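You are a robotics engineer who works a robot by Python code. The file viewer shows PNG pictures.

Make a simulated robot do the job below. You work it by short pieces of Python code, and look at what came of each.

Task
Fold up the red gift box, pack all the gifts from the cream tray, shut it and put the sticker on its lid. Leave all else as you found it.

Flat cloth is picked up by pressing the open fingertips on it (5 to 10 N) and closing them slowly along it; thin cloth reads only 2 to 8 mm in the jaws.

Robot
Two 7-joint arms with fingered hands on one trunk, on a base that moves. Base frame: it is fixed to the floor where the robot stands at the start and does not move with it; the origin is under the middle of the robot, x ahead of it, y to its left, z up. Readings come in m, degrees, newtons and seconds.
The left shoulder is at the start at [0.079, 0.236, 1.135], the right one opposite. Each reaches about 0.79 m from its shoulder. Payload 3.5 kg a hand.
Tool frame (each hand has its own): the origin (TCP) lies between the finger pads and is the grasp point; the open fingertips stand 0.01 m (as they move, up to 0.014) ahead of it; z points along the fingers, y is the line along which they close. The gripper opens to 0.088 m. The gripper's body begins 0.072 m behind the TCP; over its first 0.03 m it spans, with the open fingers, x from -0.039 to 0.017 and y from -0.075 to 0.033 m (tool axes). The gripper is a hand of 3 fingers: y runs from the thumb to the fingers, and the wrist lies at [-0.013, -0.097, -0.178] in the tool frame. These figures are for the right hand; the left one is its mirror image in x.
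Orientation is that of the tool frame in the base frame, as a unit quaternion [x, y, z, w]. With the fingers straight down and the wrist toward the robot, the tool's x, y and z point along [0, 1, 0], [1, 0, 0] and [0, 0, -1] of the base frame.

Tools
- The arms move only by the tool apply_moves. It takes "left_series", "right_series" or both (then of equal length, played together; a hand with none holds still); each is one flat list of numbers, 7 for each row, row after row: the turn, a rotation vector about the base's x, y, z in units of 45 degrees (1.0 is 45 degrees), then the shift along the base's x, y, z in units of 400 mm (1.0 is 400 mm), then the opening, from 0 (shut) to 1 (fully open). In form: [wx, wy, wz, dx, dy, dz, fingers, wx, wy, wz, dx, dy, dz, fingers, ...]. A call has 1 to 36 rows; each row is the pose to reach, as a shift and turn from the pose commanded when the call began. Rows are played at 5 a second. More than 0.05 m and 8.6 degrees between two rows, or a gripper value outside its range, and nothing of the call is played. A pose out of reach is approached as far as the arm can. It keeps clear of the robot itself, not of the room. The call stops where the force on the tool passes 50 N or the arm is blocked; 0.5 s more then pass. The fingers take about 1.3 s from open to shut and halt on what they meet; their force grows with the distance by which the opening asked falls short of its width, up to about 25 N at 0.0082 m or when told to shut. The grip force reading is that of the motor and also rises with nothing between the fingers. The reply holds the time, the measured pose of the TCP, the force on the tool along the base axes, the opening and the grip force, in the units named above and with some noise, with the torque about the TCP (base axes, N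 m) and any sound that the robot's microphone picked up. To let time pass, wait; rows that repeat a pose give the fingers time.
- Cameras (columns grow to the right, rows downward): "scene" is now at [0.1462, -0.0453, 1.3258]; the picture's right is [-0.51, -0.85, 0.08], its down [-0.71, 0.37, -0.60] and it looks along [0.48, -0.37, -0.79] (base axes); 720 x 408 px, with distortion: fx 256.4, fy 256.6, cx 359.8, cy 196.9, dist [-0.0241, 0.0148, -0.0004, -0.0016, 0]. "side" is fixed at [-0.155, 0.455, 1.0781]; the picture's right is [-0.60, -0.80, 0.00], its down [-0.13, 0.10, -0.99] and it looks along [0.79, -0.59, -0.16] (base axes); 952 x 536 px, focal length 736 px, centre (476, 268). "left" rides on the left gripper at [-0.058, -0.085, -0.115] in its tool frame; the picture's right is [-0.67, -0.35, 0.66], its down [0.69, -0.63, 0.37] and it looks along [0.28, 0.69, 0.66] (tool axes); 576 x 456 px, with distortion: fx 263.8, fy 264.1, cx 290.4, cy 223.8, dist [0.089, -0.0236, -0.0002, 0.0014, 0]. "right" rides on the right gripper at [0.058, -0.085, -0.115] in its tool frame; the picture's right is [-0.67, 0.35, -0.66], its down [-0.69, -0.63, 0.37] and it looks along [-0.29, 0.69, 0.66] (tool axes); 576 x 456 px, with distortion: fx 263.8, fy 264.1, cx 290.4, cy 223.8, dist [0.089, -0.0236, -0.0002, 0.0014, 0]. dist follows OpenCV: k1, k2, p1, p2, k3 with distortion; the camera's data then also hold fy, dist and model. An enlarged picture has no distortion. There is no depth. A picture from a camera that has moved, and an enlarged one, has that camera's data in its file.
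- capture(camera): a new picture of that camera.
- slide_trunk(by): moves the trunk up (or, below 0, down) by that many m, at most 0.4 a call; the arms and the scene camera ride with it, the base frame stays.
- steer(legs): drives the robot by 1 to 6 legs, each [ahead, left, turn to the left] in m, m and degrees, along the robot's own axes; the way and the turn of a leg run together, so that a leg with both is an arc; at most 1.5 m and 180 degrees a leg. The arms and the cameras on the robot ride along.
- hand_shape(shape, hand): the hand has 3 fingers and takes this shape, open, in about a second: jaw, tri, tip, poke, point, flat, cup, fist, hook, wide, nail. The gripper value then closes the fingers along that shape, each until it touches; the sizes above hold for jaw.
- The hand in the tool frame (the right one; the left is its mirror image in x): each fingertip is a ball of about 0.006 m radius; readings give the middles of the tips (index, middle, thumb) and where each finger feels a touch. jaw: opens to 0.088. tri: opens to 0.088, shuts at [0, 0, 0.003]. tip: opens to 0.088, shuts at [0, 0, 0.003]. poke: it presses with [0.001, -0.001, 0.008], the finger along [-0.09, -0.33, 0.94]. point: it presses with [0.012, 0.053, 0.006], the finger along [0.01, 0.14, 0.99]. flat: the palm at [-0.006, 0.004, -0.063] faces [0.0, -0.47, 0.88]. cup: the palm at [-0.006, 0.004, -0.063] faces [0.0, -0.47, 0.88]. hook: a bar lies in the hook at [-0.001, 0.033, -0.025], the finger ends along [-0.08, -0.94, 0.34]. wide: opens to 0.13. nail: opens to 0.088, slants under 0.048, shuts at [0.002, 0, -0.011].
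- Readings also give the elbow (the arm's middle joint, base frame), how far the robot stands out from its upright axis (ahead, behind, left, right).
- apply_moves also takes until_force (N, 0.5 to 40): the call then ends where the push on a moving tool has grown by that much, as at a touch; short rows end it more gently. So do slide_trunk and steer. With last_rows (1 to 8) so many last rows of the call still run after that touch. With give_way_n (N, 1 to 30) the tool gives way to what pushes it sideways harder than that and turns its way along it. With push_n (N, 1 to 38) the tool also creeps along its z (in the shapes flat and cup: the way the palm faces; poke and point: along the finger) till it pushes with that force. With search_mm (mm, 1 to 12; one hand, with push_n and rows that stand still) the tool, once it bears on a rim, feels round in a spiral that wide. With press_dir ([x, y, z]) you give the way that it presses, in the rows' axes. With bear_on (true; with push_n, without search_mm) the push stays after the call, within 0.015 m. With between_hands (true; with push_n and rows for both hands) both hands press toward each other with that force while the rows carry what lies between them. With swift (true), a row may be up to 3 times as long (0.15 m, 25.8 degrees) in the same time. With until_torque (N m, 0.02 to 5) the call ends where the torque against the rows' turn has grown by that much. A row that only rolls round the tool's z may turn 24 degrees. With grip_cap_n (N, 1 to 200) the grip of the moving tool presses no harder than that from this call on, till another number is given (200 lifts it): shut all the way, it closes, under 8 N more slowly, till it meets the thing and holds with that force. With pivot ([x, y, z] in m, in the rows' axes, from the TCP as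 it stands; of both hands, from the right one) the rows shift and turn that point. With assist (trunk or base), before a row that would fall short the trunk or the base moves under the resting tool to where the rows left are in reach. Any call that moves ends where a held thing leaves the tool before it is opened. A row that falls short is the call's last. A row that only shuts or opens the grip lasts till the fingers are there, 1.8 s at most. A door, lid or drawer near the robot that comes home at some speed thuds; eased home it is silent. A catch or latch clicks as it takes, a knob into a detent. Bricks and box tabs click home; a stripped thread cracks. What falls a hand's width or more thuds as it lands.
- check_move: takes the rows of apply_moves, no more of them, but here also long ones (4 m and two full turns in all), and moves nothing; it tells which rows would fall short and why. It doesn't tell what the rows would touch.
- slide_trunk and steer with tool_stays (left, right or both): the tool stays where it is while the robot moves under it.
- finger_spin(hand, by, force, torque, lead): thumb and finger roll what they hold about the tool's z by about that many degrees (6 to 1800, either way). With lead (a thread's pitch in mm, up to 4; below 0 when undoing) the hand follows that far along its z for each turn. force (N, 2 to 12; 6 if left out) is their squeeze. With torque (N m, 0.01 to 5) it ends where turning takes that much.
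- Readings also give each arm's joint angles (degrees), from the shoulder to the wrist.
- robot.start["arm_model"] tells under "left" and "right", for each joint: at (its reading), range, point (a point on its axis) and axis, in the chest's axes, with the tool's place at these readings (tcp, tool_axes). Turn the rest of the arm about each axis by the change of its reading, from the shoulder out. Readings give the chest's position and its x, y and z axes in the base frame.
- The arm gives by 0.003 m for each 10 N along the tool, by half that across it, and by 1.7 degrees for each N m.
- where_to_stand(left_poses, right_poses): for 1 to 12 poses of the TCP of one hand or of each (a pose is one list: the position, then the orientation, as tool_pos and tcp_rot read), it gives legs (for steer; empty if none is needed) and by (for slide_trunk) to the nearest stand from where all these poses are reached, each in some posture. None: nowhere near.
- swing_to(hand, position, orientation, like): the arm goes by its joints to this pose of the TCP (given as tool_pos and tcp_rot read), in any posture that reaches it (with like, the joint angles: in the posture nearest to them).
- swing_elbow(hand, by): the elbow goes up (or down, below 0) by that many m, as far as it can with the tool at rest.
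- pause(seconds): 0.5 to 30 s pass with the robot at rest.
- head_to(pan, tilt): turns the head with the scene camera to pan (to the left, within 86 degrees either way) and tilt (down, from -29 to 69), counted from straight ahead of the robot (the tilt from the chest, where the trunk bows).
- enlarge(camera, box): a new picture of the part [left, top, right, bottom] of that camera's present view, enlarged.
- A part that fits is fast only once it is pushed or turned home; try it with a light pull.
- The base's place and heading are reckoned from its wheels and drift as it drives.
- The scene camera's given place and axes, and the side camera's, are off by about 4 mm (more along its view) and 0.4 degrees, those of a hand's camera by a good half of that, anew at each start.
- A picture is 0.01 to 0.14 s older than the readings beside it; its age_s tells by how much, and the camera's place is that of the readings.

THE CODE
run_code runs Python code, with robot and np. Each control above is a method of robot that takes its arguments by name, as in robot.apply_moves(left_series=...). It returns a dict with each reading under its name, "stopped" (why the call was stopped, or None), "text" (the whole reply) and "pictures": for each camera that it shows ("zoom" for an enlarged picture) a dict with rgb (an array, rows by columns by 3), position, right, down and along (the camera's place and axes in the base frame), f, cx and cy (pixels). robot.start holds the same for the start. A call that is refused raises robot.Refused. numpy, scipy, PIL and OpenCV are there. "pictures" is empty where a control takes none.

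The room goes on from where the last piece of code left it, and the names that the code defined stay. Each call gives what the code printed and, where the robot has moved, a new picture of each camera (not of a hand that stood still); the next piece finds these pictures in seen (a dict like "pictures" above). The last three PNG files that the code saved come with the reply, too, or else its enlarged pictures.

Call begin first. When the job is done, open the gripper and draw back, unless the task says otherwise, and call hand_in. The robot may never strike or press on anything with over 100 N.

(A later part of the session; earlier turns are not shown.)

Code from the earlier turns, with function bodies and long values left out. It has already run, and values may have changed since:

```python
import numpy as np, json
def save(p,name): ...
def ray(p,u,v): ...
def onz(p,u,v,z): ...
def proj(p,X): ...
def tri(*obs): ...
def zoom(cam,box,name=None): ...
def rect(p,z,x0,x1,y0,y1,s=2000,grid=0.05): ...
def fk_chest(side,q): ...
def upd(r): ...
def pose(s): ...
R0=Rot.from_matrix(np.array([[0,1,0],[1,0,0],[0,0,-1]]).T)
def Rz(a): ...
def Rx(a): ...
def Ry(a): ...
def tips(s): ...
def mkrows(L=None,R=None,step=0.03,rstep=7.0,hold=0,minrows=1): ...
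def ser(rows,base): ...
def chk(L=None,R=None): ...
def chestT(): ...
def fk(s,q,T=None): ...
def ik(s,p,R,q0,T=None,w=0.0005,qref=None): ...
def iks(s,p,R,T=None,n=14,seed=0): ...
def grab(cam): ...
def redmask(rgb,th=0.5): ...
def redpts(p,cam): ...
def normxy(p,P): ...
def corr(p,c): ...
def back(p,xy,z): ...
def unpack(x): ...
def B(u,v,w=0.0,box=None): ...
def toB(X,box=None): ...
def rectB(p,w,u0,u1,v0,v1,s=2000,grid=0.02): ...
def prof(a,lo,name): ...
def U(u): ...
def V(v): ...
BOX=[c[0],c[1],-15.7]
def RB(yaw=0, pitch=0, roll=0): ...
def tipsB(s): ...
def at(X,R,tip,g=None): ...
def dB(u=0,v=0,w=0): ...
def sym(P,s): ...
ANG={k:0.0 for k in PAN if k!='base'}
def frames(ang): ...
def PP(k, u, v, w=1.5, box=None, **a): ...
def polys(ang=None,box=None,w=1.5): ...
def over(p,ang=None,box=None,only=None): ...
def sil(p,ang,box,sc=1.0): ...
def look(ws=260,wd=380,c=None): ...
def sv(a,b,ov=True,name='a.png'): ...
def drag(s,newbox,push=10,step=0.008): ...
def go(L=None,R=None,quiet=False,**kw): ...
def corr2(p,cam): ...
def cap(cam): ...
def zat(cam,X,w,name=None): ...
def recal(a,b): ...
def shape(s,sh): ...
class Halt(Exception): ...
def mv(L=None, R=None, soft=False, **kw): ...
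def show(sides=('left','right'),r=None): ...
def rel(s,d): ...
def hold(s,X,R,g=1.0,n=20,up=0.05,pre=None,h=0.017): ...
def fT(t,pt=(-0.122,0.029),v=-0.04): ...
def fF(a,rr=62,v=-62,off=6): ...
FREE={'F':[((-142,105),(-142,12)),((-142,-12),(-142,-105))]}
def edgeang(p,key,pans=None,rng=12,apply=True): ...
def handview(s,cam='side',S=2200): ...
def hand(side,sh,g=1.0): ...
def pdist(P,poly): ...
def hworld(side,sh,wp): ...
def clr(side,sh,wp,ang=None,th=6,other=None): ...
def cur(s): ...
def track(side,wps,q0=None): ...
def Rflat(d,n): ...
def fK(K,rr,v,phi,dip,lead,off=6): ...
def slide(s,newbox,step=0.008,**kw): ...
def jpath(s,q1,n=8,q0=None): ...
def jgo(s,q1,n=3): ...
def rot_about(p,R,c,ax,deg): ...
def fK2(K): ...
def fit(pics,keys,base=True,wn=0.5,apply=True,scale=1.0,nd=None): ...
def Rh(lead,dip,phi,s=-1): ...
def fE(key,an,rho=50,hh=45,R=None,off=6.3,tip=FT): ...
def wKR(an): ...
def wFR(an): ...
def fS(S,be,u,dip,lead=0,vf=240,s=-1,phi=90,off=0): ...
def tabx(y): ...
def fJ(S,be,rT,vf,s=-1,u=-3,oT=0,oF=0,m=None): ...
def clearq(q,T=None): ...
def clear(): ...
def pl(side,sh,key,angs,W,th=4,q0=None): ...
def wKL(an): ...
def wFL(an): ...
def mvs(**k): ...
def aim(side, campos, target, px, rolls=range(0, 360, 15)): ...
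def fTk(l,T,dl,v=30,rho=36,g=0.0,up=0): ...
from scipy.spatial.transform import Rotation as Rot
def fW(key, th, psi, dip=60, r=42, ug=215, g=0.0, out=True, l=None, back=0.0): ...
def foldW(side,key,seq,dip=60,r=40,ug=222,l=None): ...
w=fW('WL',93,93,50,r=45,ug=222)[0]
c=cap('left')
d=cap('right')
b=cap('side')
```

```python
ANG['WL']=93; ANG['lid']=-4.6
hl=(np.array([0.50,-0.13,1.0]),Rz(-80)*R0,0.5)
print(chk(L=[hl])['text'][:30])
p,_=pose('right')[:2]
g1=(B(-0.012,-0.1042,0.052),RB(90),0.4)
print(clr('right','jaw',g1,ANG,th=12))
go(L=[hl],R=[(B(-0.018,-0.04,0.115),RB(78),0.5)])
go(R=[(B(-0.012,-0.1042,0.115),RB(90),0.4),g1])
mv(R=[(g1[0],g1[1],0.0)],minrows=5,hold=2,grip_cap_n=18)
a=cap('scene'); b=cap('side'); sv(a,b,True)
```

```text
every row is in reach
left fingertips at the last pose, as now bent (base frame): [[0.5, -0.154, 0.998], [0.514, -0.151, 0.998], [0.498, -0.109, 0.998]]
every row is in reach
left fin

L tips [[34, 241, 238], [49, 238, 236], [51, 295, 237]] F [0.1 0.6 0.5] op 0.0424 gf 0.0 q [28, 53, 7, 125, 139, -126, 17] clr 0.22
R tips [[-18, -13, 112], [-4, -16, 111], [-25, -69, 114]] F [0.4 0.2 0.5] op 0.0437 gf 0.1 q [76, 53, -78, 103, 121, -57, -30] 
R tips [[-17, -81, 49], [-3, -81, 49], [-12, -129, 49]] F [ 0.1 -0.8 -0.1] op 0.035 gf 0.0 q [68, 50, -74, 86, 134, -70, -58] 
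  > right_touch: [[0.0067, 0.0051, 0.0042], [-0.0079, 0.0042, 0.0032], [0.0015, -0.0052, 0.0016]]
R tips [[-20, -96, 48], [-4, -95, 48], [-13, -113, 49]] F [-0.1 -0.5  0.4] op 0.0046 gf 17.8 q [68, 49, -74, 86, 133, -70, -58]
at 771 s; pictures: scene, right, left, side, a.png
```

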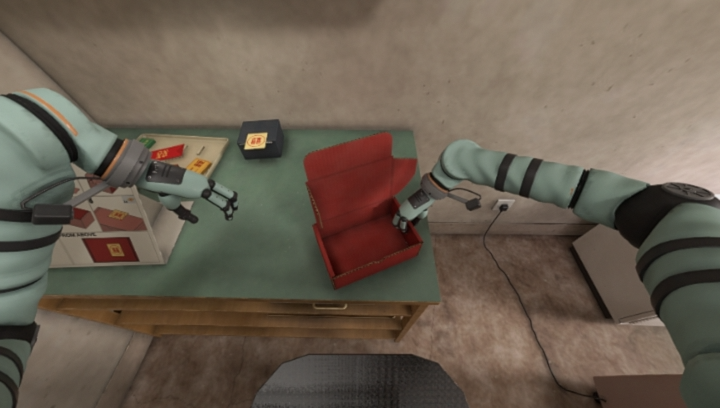

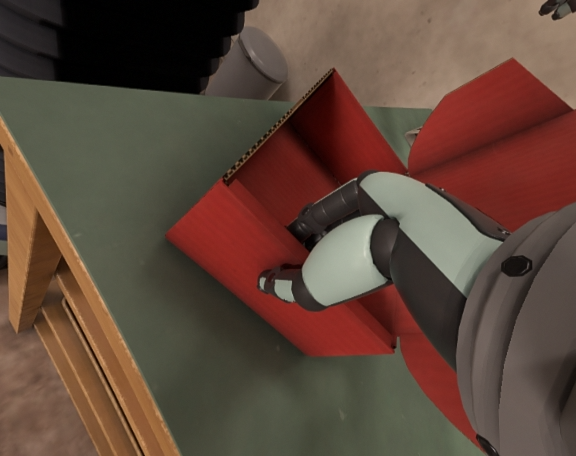

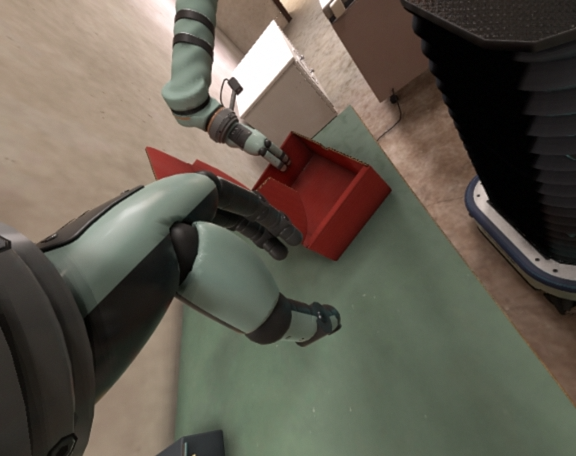

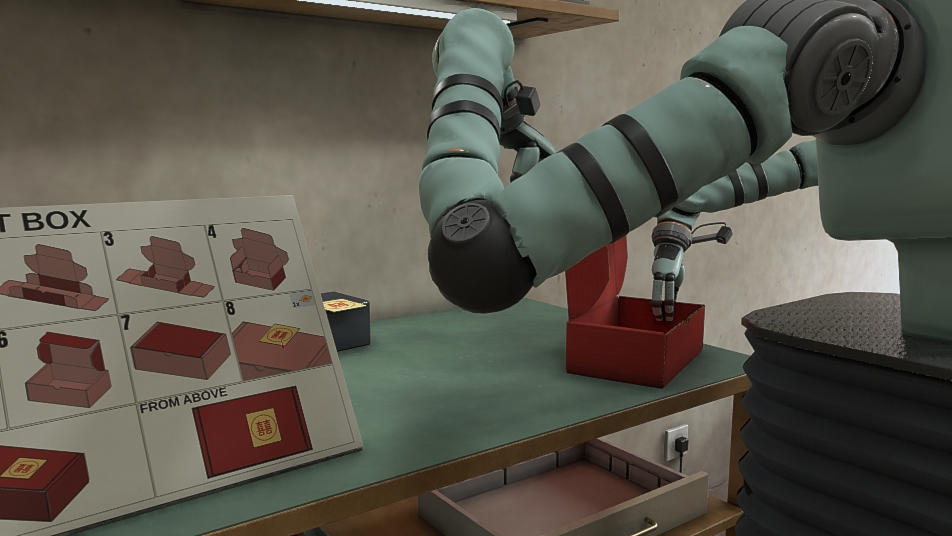

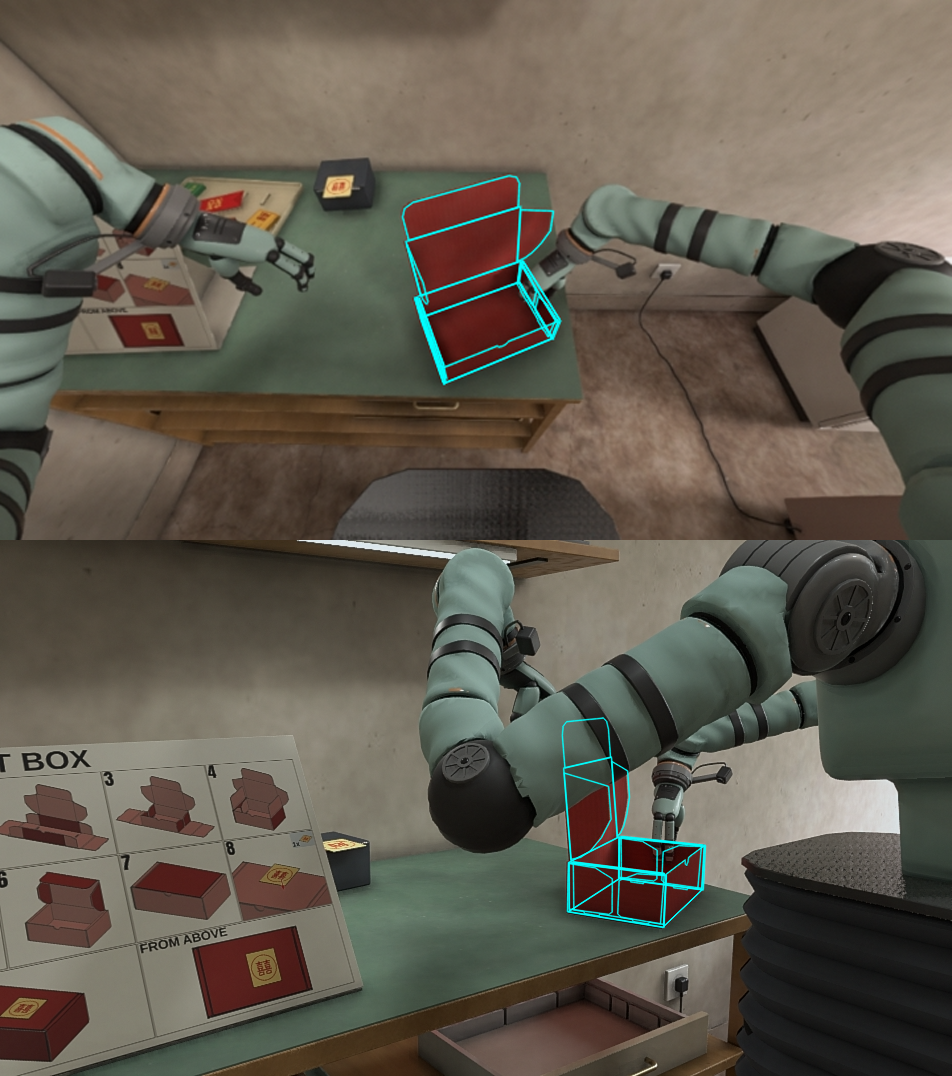

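```python
slide('right',[0.568,-0.375,0.0])
slide('right',[0.570,-0.36,-26.0])
print(BOX)
p,R=pose('right')[:2]
mv(R=[(p,R,0.4)],minrows=3,hold=1,quiet=True)
go(R=[(p+[0,0,0.09],R,0.4)])
robot.swing_elbow(hand='left',by=0.12)
r=robot.pause(seconds=0.5); upd(r)
BOX[2]=-23
a=cap('scene'); b=cap('side'); c=cap('right')
print(fit([a,b],[],base=True)); print(BOX)
sv(a,b,True)
```

```text
> right_touch: [[0.002, 0.0044, 0.0025], [-0.0097, 0.0037, 0.0033], [-0.0017, -0.0063, 0.0023]]
R tips [[-14, -96, 49], [-2, -97, 50], [-12, -113, 52]] F [-0.2  0.6  0.5] op 0.0045 gf 18.0 q [68, 57, -80, 104, 111, -46, -30] 
  > right_touch: [[0.0057, 0.0026, 0.0028], [-0.0086, 0.0052, 0.0026], [0.0, -0.0059, 0.0023]]
R tips [[-17, -97, 49], [-3, -95, 48], [-11, -113, 51]] F [ 0.3 -0.9 -0.5] op 0.0033 gf 18.0 q [63, 56, -80, 121, 61, -49, 38] 
[0.57, -0.36, -26.0]
R tips [[-15, -80, 141], [-2, -80, 141], [-11, -127, 142]] F [-0.8 -0.5  0.3] op 0.0328 gf 0.0 q [74, 63, -76, 130, 76, -54, 41] 
box [  0.5582  -0.35   -18.    ] {}
({'F': np.float64(89.5), 'K': np.float64(88.4375), 'lid': -4.6, 'T': 0.0, 'FL': 90, 'KL': 90, 'WL': 93, 'SL': 90, 'ML': 90, 'IL': 90, 'FR': 90, 'KR': 90, 'WR': 3, 'SR': 90, 'MR': 90, 'IR': 90}, [np.float64(0.5582499999999999), np.float64(-0.35), np.float64(-18.0)])
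[np.float64(0.5582499999999999), np.float64(-0.35), np.float64(-18.0)]
at 783 s; pictures: scene, right, side, a.png
```

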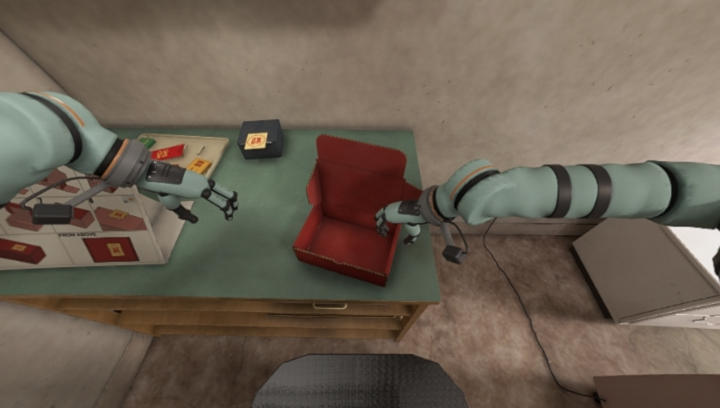

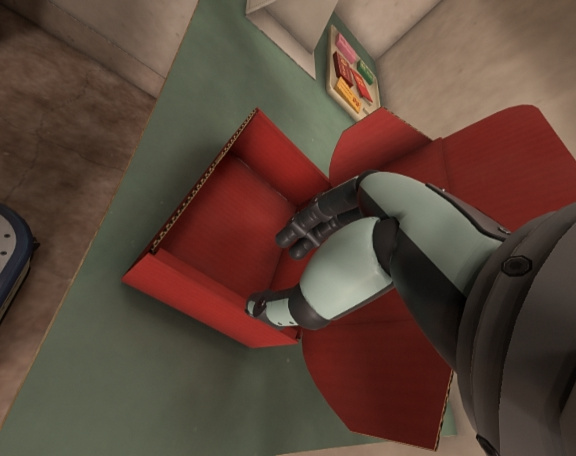

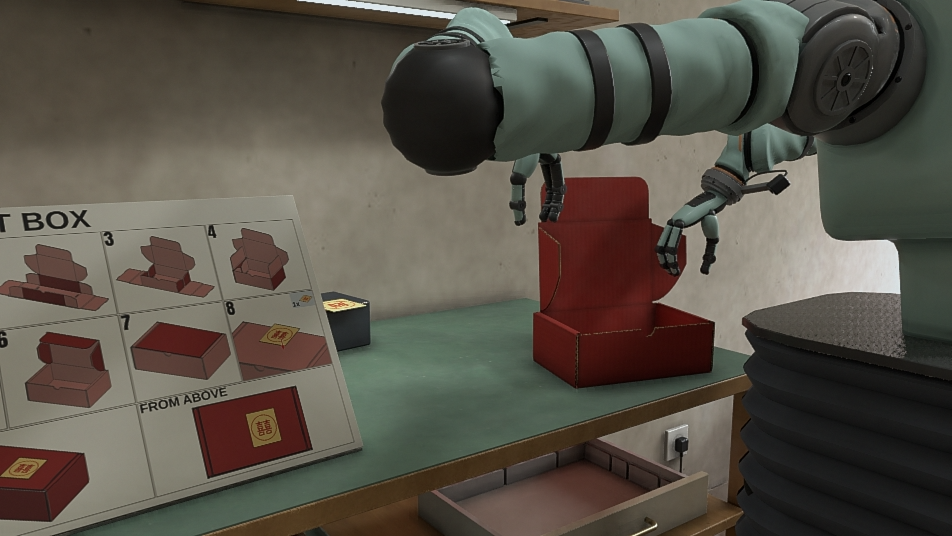

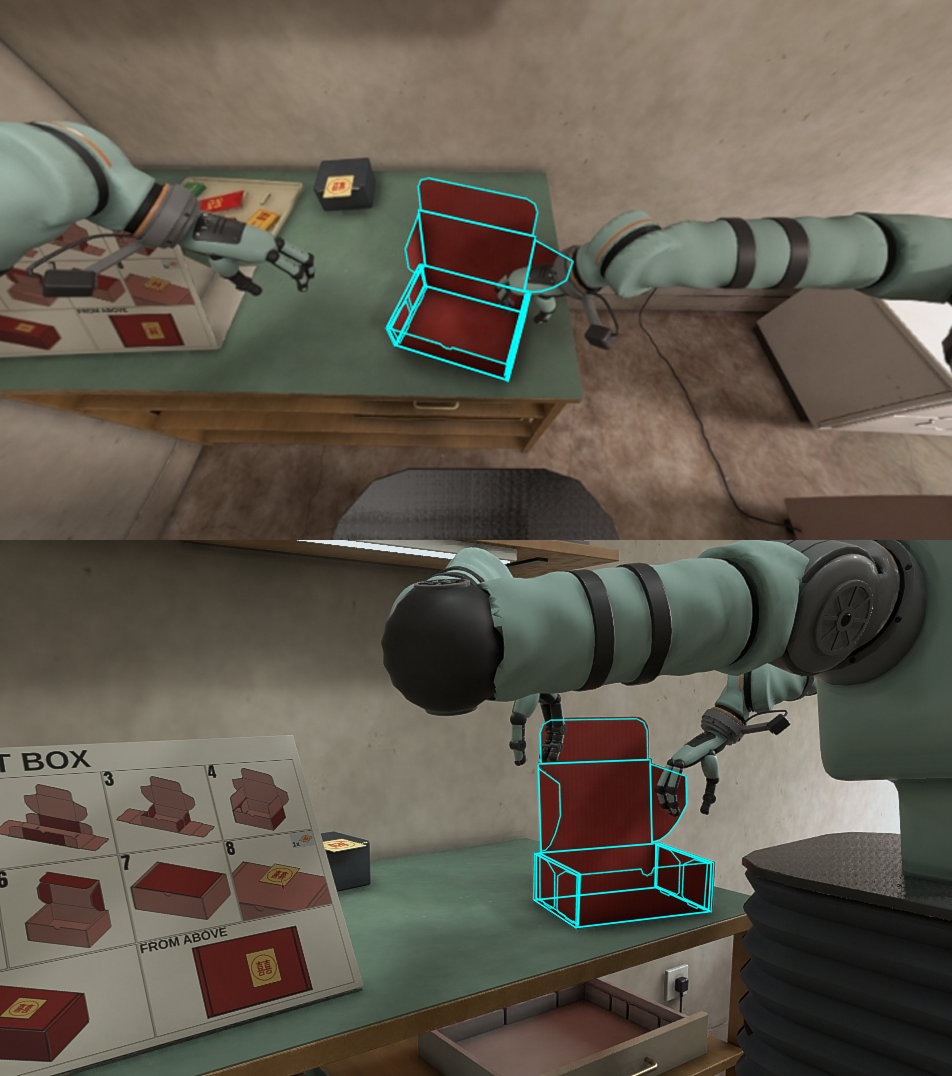

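```python
fit([a,b],['lid','WR'],base=True,scale=0.5)
print(edgeang(c,'WR',apply=False))
pinL=(B(-0.02,0.035,0.013),RB(-72),0.5)
upL=(B(-0.02,0.035,0.12),RB(-72),0.5)
for w in (upL,(B(-0.02,0.035,0.06),RB(-72),0.5),pinL): print(clr('left','jaw',w,ANG,th=20))
chk(L=[upL,pinL]); tr=track('left',[upL,pinL]); print(tr,[clearq(np.array(t[0])) for t in tr])
w0=fW('WR',ANG['WR'],ANG['WR']+2,55,r=44,ug=222)[0]
pre=(w0[0]-w0[1].apply([0,0,0.065]),w0[1],0.45)
mid=(B(0.0,-0.21,0.22),Rot.from_rotvec((pre[1]*pose('right')[1].inv()).as_rotvec()*0.5)*pose('right')[1],0.45)
seq=[(12,16),(22,26),(35,38),(50,51),(70,68),(85,82),(100,96),(115,109),(130,122),(139,130)]
WA=[fW('WR',t,p,55,r=44,ug=222) for t,p in seq]
chk(R=[mid,pre,w0]+[w for w,a_ in WA])
for w,a_ in [(mid,{}),(pre,{}),(w0,{})]+WA[::3]: print(a_,clr('right','jaw',w,dict(ANG,**a_),th=12,other=('jaw',pinL)))
```

```text
box [  0.5597  -0.3512 -18.    ] {'lid': -3.3, 'WR': -0.6}
WR edge angle -3.1 score 4.9
-3.125

WL:ring+3,palm+18
base:idxT+1,midT+1,thT+2 WL:ring+0 TABLE:idxT+4
every row is in reach
left fingertips at the last pose, as now bent (base frame): [[0.547, -0.34, 0.769], [0.562, -0.34, 0.768], [0.552, -0.284, 0.769]]
[([47, 39, -38, 108, 103, -91, -4], np.float64(0.0)), ([38, 33, -40, 97, 92, -82, -20], np.float64(0.0))] [np.float64(0.185), np.float64(0.198)]
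every row is in reach
right fingertips at the last pose, as now bent (base frame): [[0.605, -0.413, 0.91], [0.613, -0.422, 0.917], [0.568, -0.441, 0.916]]
{} 
{} 
{} WR:midT-2,idxT-1,thT-1
{'WR': 12} WR:midT-2,idxT-1,thT-1
{'WR': 50} WR:midT-2,idxT-1,thT-1
{'WR': 100} WR:idxT-2,midT-1,idxD-1
{'WR': 139} lid:midP+6,midM+7,midD+7 WR:idxT-2,idxD-1,idxM-1
at 783 s; pictures: scene, side
```

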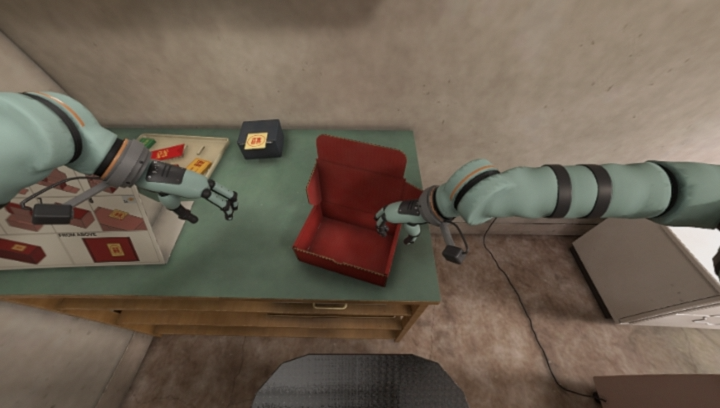

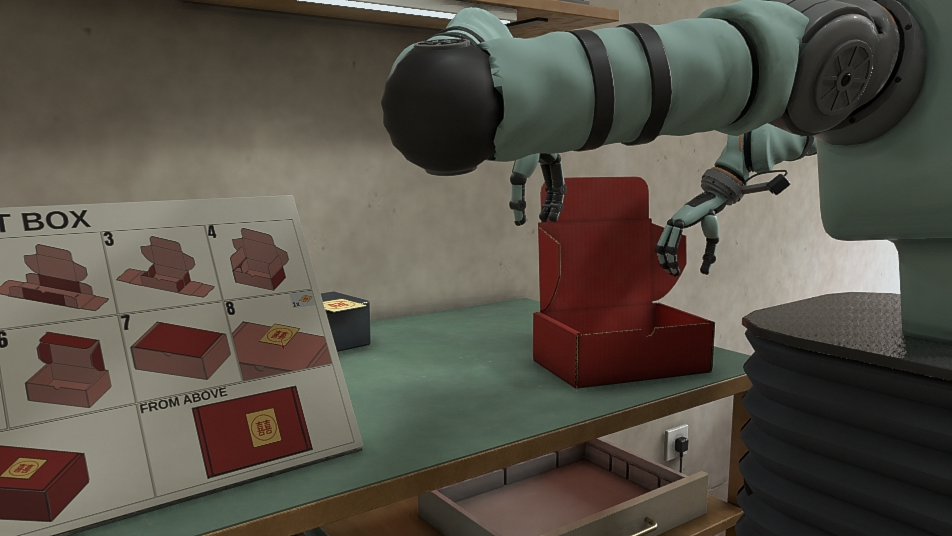

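```python
ANG['WR']=-1
for u,v,yw,g in ((-0.028,0.03,-65,0.4),(-0.025,0.03,-55,0.4),(-0.032,0.03,-72,0.4),(-0.02,0.035,-45,0.3)):
    print(u,v,yw,[clr('left','jaw',(B(u,v,h),RB(yw),g),ANG,th=20) for h in (0.013,0.04,0.07,0.1)])
```

```text
-0.028 0.03 -65 ['base:idxT+1,midT+1,thT+2 F:thC+13,thM+16,thD+19 WL:ring+15 TABLE:idxT+4', 'F:thC+15,thM+17,thD+19 WL:ring+17', 'WL:ring+20', '']
-0.025 0.03 -55 ['base:idxT+1,midT+1,thT+2 F:thC+11,thM+14,thD+17 TABLE:idxT+4', 'F:thC+13,thM+15,thD+17', 'F:thM+19,thD+19', '']
-0.032 0.03 -72 ['base:idxT+1,midT+1,thT+2 F:thC+12,thM+16,thD+18 WL:ring+11 TABLE:idxT+4', 'F:thC+15,thM+17,thD+19 WL:ring+13', 'F:thM+20 WL:ring+16', '']
-0.02 0.035 -45 ['base:idxT+1,midT+1,thT+2 F:thC+14,thM+17 TABLE:idxT+4', 'F:thC+15,thM+18', '', '']
at 783 s; pictures: none, as the robot has not moved
```

```python
w0=fW('WR',ANG['WR'],ANG['WR']+3,55,r=44,ug=222)[0]
pre=(w0[0]-w0[1].apply([0,0,0.065]),w0[1],0.45)
PL=(-0.024,0.03); RL=RB(-58)
chk(L=[(B(-0.06,0.06,0.2),RL,0.4),(B(*PL,0.12),RL,0.4),(B(*PL,0.013),RL,0.4)])
go(R=[mid,pre],L=[(B(-0.07,0.14,0.22),RL,0.4),(B(-0.05,0.05,0.18),RL,0.4)])
go(L=[(B(*PL,0.12),RL,0.4)])
hold('left',B(*PL),RL,g=0.4,n=22,up=0.06)
r=go(R=[(w0[0],w0[1],0.45)])
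r=mv(R=[(w0[0],w0[1],0.0)],minrows=6,hold=2,grip_cap_n=15)
a=cap('scene'); b=cap('side'); sv(a,b,True)
```

```text
every row is in reach
left fingertips at the last pose, as now bent (base frame): [[0.548, -0.344, 0.769], [0.563, -0.34, 0.768], [0.54, -0.288, 0.769]]
  > right hand out of reach, approached as far as the arm can: row 1 (row 1: joint 5 at its end (1 is at the shoulder); short by 0.006 m and 1.0 degrees)
L tips [[-43, 27, 176], [-30, 36, 176], [-62, 71, 177]] F [-0.5 -1.1 -0.7] op 0.0345 gf 0.0 q [50, 52, -38, 125, 102, -86, 19] clr 0.20
R tips [[58, -182, 201], [58, -170, 209], [109, -180, 201]] F [-0.9  0.2 -1.3] op 0.0379 gf 0.1 q [56, 53, -34, 88, 164, -122, -84] 
Traceback (most recent call last):
  File "code106", line 5, in <module>
    go(R=[mid,pre],L=[(B(-0.07,0.14,0.22),RL,0.4),(B(-0.05,0.05,0.18),RL,0.4)])
    ~~^^^^^^^^^^^^^^^^^^^^^^^^^^^^^^^^^^^^^^^^^^^^^^^^^^^^^^^^^^^^^^^^^^^^^^^^^
  File "code27", line 7, in go
    if 0.0012<err<0.015: r=mv(L=l(L),R=l(R),quiet=True,hold=1)
                           ~~^^^^^^^^^^^^^^^^^^^^^^^^^^^^^^^^^
  File "code29", line 9, in mv
    raise Halt(r.get('stopped') or 'out of reach')
Halt: out of reach
at 788 s; pictures: scene, right, left, side
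```

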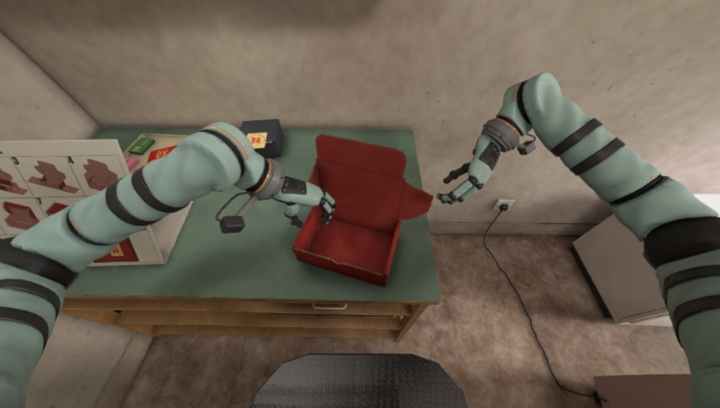

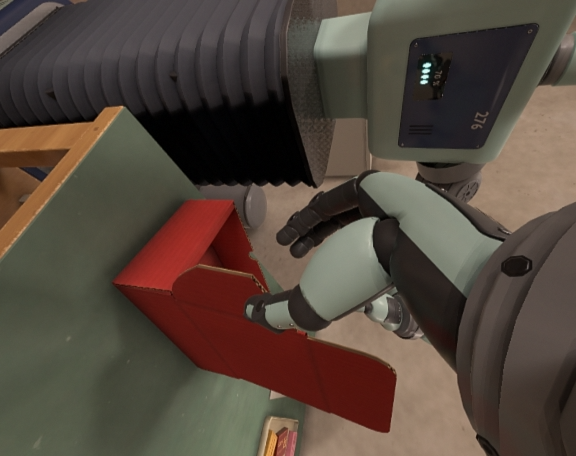

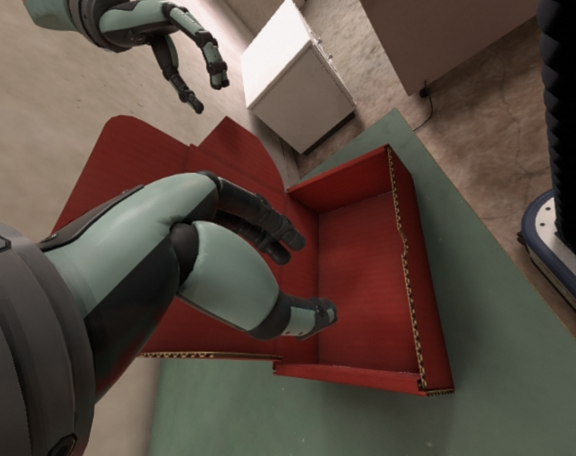

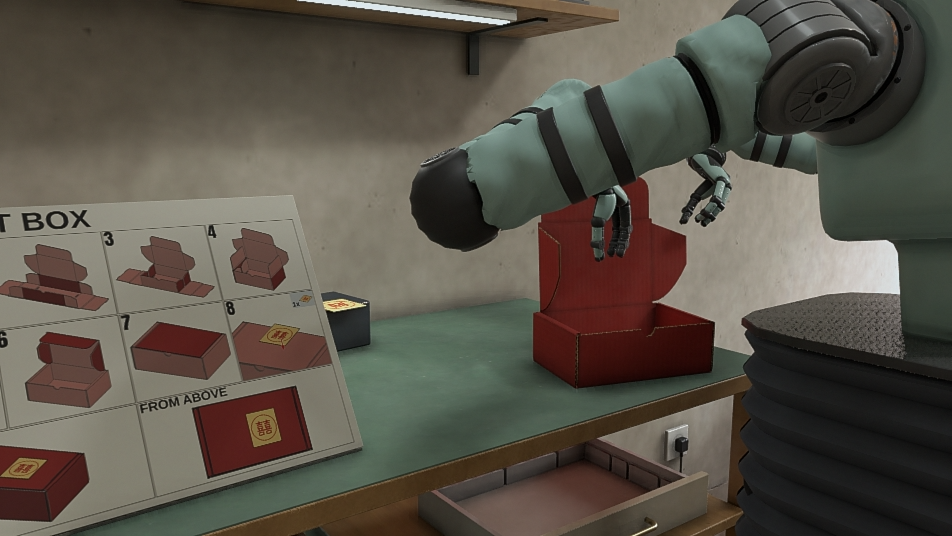

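```python
w0=fW('WR',ANG['WR'],ANG['WR']+6,55,r=44,ug=222)[0]
go(L=[(B(*PL,0.12),RL,0.4)])
hold('left',B(*PL),RL,g=0.4,n=22,up=0.06)
chk(R=[(w0[0],w0[1],0.45)])
r=go(R=[(w0[0],w0[1],0.45)])
r=mv(R=[(w0[0],w0[1],0.0)],minrows=6,hold=2,grip_cap_n=15)
a=cap('scene'); b=cap('side'); sv(a,b,True)
```

```text
L tips [[-16, 8, 116], [-4, 16, 116], [-36, 51, 117]] F [ 0.3  0.2 -0.4] op 0.0345 gf 0.0 q [47, 44, -42, 116, 92, -82, 13] clr 0.19
  > left_touch: [[-0.0073, 0.0239, 0.0105], [0.0063, 0.0231, 0.0096], [-0.0033, -0.0287, 0.0105]]
L tips [[-15, 6, 9], [-2, 13, 10], [-36, 50, 10]] F [-1.9  2.3 21.1] op 0.0359 gf 0.0 q [36, 37, -45, 104, 80, -72, -3] clr 0.20
every row is in reach
right fingertips at the last pose, as now bent (base frame): [[0.568, -0.501, 0.912], [0.572, -0.491, 0.92], [0.616, -0.518, 0.911]]
R tips [[53, -142, 151], [54, -131, 158], [105, -143, 151]] F [-0.7  0.5  0. ] op 0.0379 gf 0.2 q [53, 45, -34, 85, 152, -116, -86] 
  > right_touch: [[0.0045, 0.0022, 0.0027], [-0.0099, 0.0033, 0.0028], [0.0008, -0.0006, 0.0014]]
R tips [[73, -142, 150], [73, -129, 157], [83, -140, 152]] F [-1.2 -1.6 -0.6] op 0.0051 gf 15.1 q [53, 44, -35, 85, 152, -116, -86]
at 801 s; pictures: scene, right, left, side, a.png
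```

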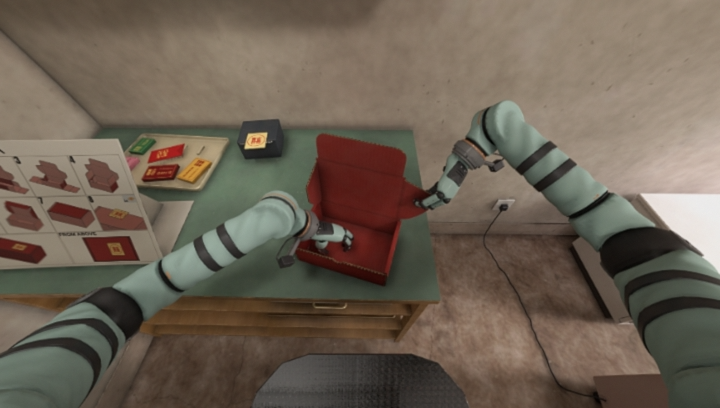

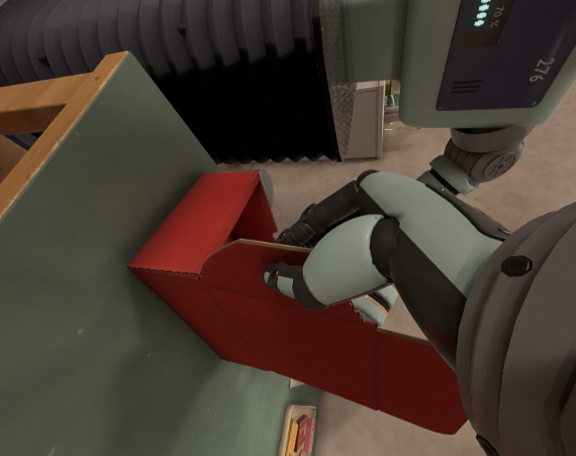

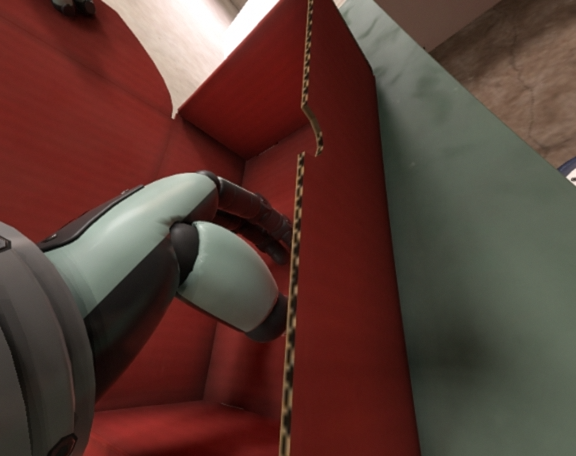

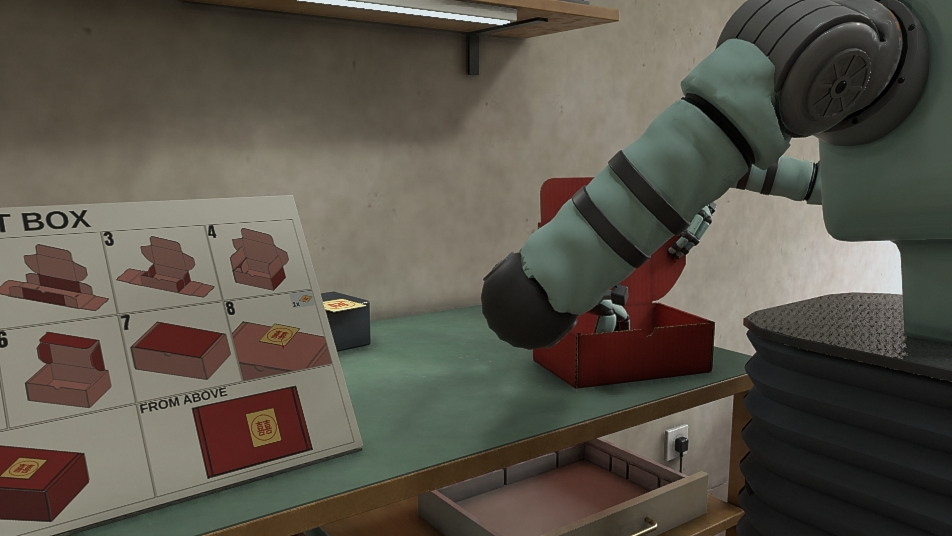

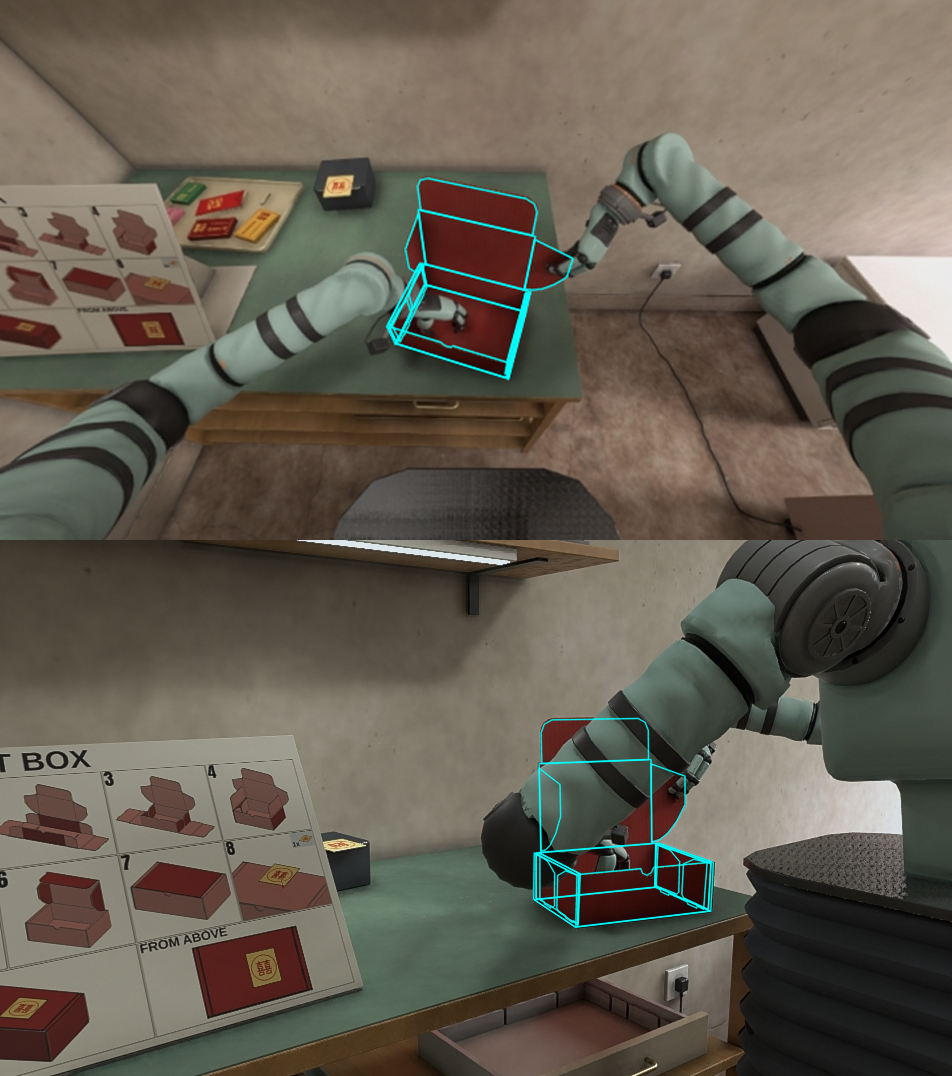

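```python
seq=[(12,16),(22,26),(35,38),(50,51),(70,68),(85,82),(100,96),(115,109),(130,122),(139,130)]
WA=[fW('WR',t,p,55,r=44,ug=222) for t,p in seq]
r=chk(R=[w for w,a_ in WA])
print(clr('right','jaw',WA[-1][0],dict(ANG,**WA[-1][1]),th=12,other=cur('left')))
assert 'every row' in r['text']
foldW('right','WR',seq,dip=55,r=44)
foldW('right','WR',[(125,119),(108,105),(93,93)],dip=55,r=44)
w=fW('WR',93,93,55,r=44,ug=222)[0]
mv(R=[(w[0],w[1],0.35)],minrows=4,hold=1,quiet=True)
ANG['WR']=92
go(R=[(w[0]-w[1].apply([0,0,0.06]),w[1],0.35)])
c=cap('right'); d=cap('left'); b=cap('side')
print(edgeang(c,'WR',apply=False),edgeang(d,'WR',apply=False))
save(np.hstack([over(c),over(d)]),'a.png')
```

```text
every row is in reach
right fingertips at the last pose, as now bent (base frame): [[0.588, -0.422, 0.915], [0.597, -0.432, 0.921], [0.582, -0.43, 0.919]]
lid:midP+6,midM+7,midD+7 WR:idxT-2,idxD-1,idxM-1
12 16 F [-0.2  1.2 -4.9] M [-0.01 -0.02  0.01] op 0.0036 other [-2.   1.8 20.9]
22 26 F [ 1.7 -0.3 -6.6] M [-0.03 -0.01  0.05] op 0.0036 other [-1.8  0.6 22.2]
35 38 F [ 0.6 -2.3 -5.6] M [-0.02 -0.01  0.01] op 0.0026 other [ 0.4  0.5 21.1]
50 51 F [ 1.6 -2.3 -5.8] M [0.   0.03 0.  ] op 0.0027 other [ 0.5  1.  21.1]
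70 68 F [ 0.7 -1.9 -3.5] M [-0.02  0.03 -0.04] op 0.0027 other [ 2.  -2.3 17.7]
85 82 F [ 1.7 -2.7 -2.4] M [ 0.    0.01 -0.03] op 0.0027 other [ 1.8 -2.2 23.1]
100 96 F [-0.  -2.1 -2.2] M [ 0.03  0.02 -0.01] op 0.0025 other [ 1.5 -3.2 23. ]
115 109 F [-0.7 -4.1 -0.6] M [ 0.02 -0.01 -0.04] op 0.0024 other [ 1.4 -3.1 22.7]
130 122 F [ 1.2 -5.5 -3.3] M [ 0.    0.   -0.03] op 0.0024 other [ 1.9 -2.1 22.8]
139 130 F [-0.8 -4.3  0. ] M [ 0.02 -0.02 -0.06] op 0.0016 other [ 2.4 -1.3 22.6]
125 119 F [-0.6 -1.3  2.4] M [ 0.01 -0.01 -0.06] op 0.0016 other [ 2.6 -2.5 22.3]
108 105 F [-0.1 -0.1 -0.9] M [ 0.02  0.01 -0.01] op 0.0016 other [ 0.9 -2.6 23.1]
93 93 F [-1.9  1.3  2.3] M [ 0.01 -0.02  0.06] op 0.0022 other [ 3.  -2.5 22.2]
R tips [[1, -71, 206], [12, -71, 214], [2, -115, 210]] F [-0.9 -0.3  1.4] op 0.0292 gf 0.0 q [49, 36, -39, 139, 73, -114, 37] 
WR edge angle 81.5 score 4.1
WR edge angle 89.5 score 5.8
81.5 89.5
at 820 s; pictures: scene, right, left, side, a.png
```

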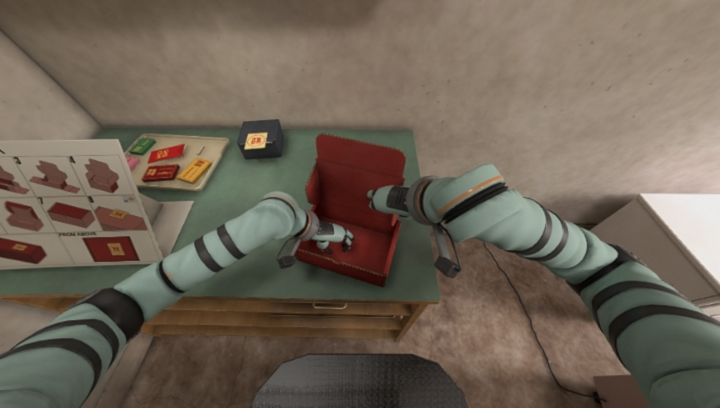

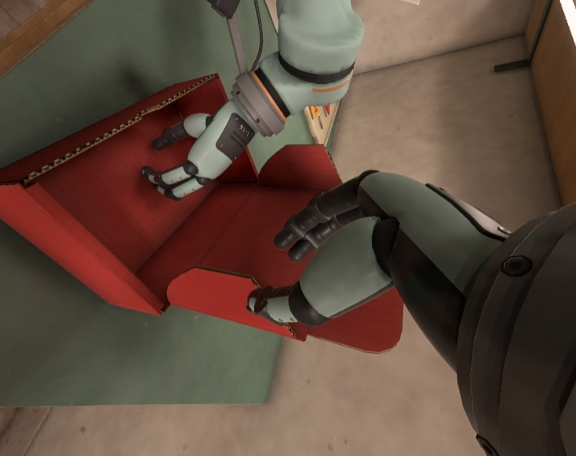

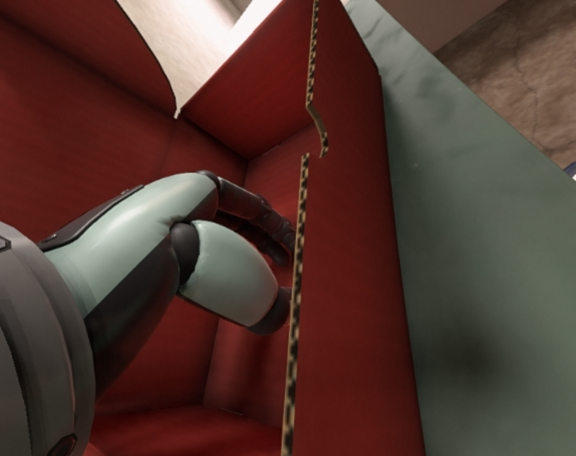

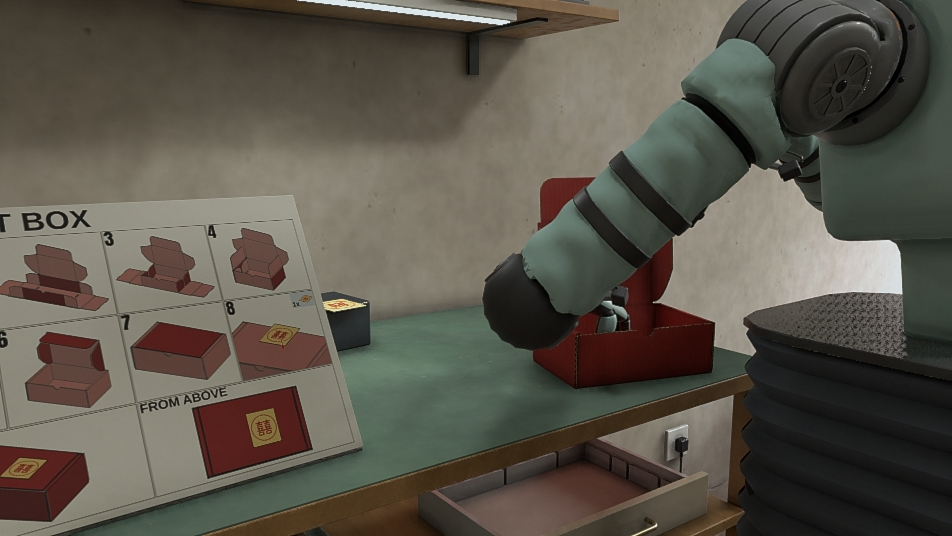

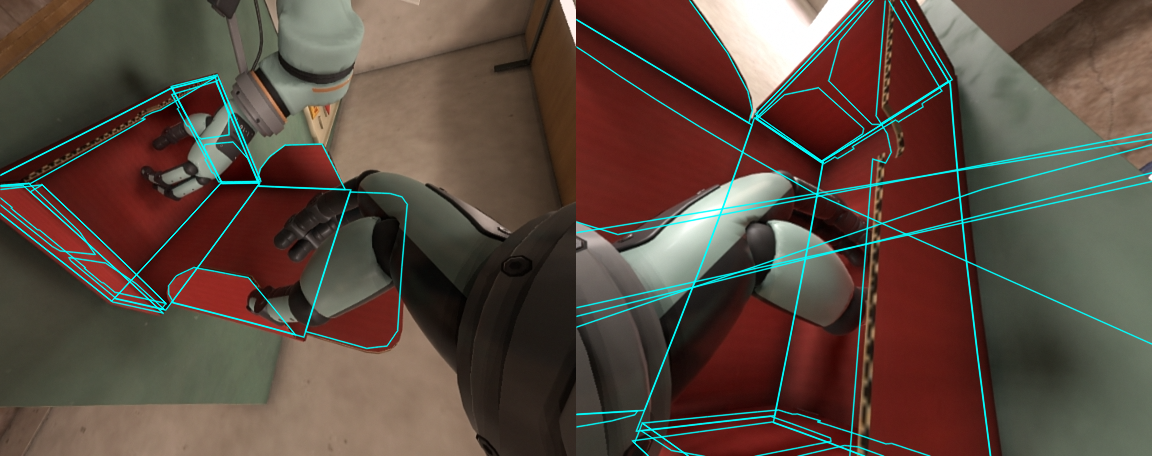

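```python
ANG['WR']=93
z=zat('right',PP('WR',220,-140),0.16)
path=[(-3,0,0),(-3,0,12),(-5,15,15),(-8,30,15),(-12,45,14),(-18,65,6),(-24,85,-4),(-28,101,-12)]
for v in (-40,-60):
    WA=[fTk(l,T,dl,v=v) for l,T,dl in path]
    w0=WA[0][0]; pre=(w0[0]+[0,0,0.055],w0[1],0.4)
    m1=(B(0.0,-0.10,0.29),RB(50,0),0.4)
    chk(R=[m1,pre]+[w for w,_ in WA])
    for w,a_ in WA[::2]+WA[-1:]: print(a_,np.round(toB(w[0])*1000),np.round(w[1].apply([0,0,1]),2),clr('right','jaw',w,dict(ANG,**a_),th=15,other=cur('left')))
    print(track('right',[m1,pre]+[w for w,_ in WA]))
```

```text
right hand would fall short: row 13, 14, 15, 16 (row 13: joint 6, 7 at its end (1 is at the shoulder); short by 0.003 m and 6.0 degrees; another posture of the arm reaches the last pose; with assist the robot looks for a place from which the rows are in reach)
right fingertips at the last pose, as now bent (base frame): [[0.659, -0.421, 0.978], [0.654, -0.434, 0.98], [0.635, -0.419, 0.942]]
{'lid': -3, 'T': 0} [ 85. -40. 246.] [-0.08  0.02 -1.  ] T:midT-1,idxT-1,thT-1
{'lid': -5, 'T': 15} [ 80. -40. 245.] [ 0.38 -0.12 -0.92] T:idxM-3,idxT-2,midT-2
{'lid': -12, 'T': 45} [ 82. -40. 237.] [ 0.68 -0.22 -0.7 ] T:idxM-2,idxT-2,midT-2
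{'lid': -24, 'T': 85} [ 96. -40. 215.] [ 0.78 -0.25 -0.57] T:idxT-2,midT-2,thT-1
{'lid': -28, 'T': 101} [102. -40. 203.] [ 0.82 -0.27 -0.51] T:midT-2,idxT-2,thT-1
[([72, 49, -40, 133, 102, -115, 93], np.float64(0.0)), ([98, 39, -65, 102, 111, -128, 142], np.float64(0.0)), ([91, 37, -67, 104, 103, -125, 142], np.float64(0.0)), ([93, 37, -72, 110, 95, -130, 152], np.float64(0.0)), ([96, 34, -82, 116, 90, -141, 169], np.float64(0.001)), ([79, 29, -74, 118, 76, -161, 169], np.float64(0.091)), ([65, 22, -68, 116, 46, -161, 152], np.float64(0.0)), ([66, 23, -75, 113, 41, -159, 156], np.float64(0.0)), ([68, 24, -80, 110, 37, -157, 159], np.float64(0.0)), ([68, 24, -84, 106, 34, -156, 162], np.float64(0.0))]
right hand would fall short: row 13, 14, 15, 16 (row 13: joint 7 at its end (1 is at the shoulder); short by 0.003 m and 10.0 degrees; another posture of the arm reaches the last pose; with assist the robot looks for a place from which the rows are in reach)
right fingertips at the last pose, as now bent (base frame): [[0.652, -0.44, 0.978], [0.648, -0.453, 0.98], [0.629, -0.438, 0.942]]
{'lid': -3, 'T': 0} [ 85. -60. 246.] [-0.08  0.02 -1.  ] T:midT-1,idxT-1,thT-1
{'lid': -5, 'T': 15} [ 80. -60. 245.] [ 0.38 -0.12 -0.92] T:idxM-3,idxT-2,midT-2
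{'lid': -12, 'T': 45} [ 82. -60. 237.] [ 0.68 -0.22 -0.7 ] T:idxM-2,idxT-2,midT-2
{'lid': -24, 'T': 85} [ 96. -60. 215.] [ 0.78 -0.25 -0.57] T:idxT-2,midT-2,thT-1
{'lid': -28, 'T': 101} [102. -60. 203.] [ 0.82 -0.27 -0.51] T:midT-2,idxT-2,thT-1
[([72, 49, -40, 133, 102, -115, 93], np.float64(0.0)), ([97, 43, -65, 106, 112, -128, 142], np.float64(0.0)), ([90, 41, -67, 108, 103, -125, 142], np.float64(0.0)), ([91, 40, -72, 114, 95, -130, 152], np.float64(0.0)), ([89, 37, -77, 120, 90, -148, 169], np.float64(0.012)), ([77, 33, -73, 122, 76, -161, 169], np.float64(0.102)), ([62, 25, -67, 120, 45, -161, 151], np.float64(0.0)), ([64, 27, -74, 117, 40, -159, 155], np.float64(0.0)), ([66, 27, -79, 114, 36, -157, 158], np.float64(0.0)), ([66, 27, -83, 110, 32, -156, 161], np.float64(0.0))]
at 820 s; pictures: scene, side, 787_zoom.png
```

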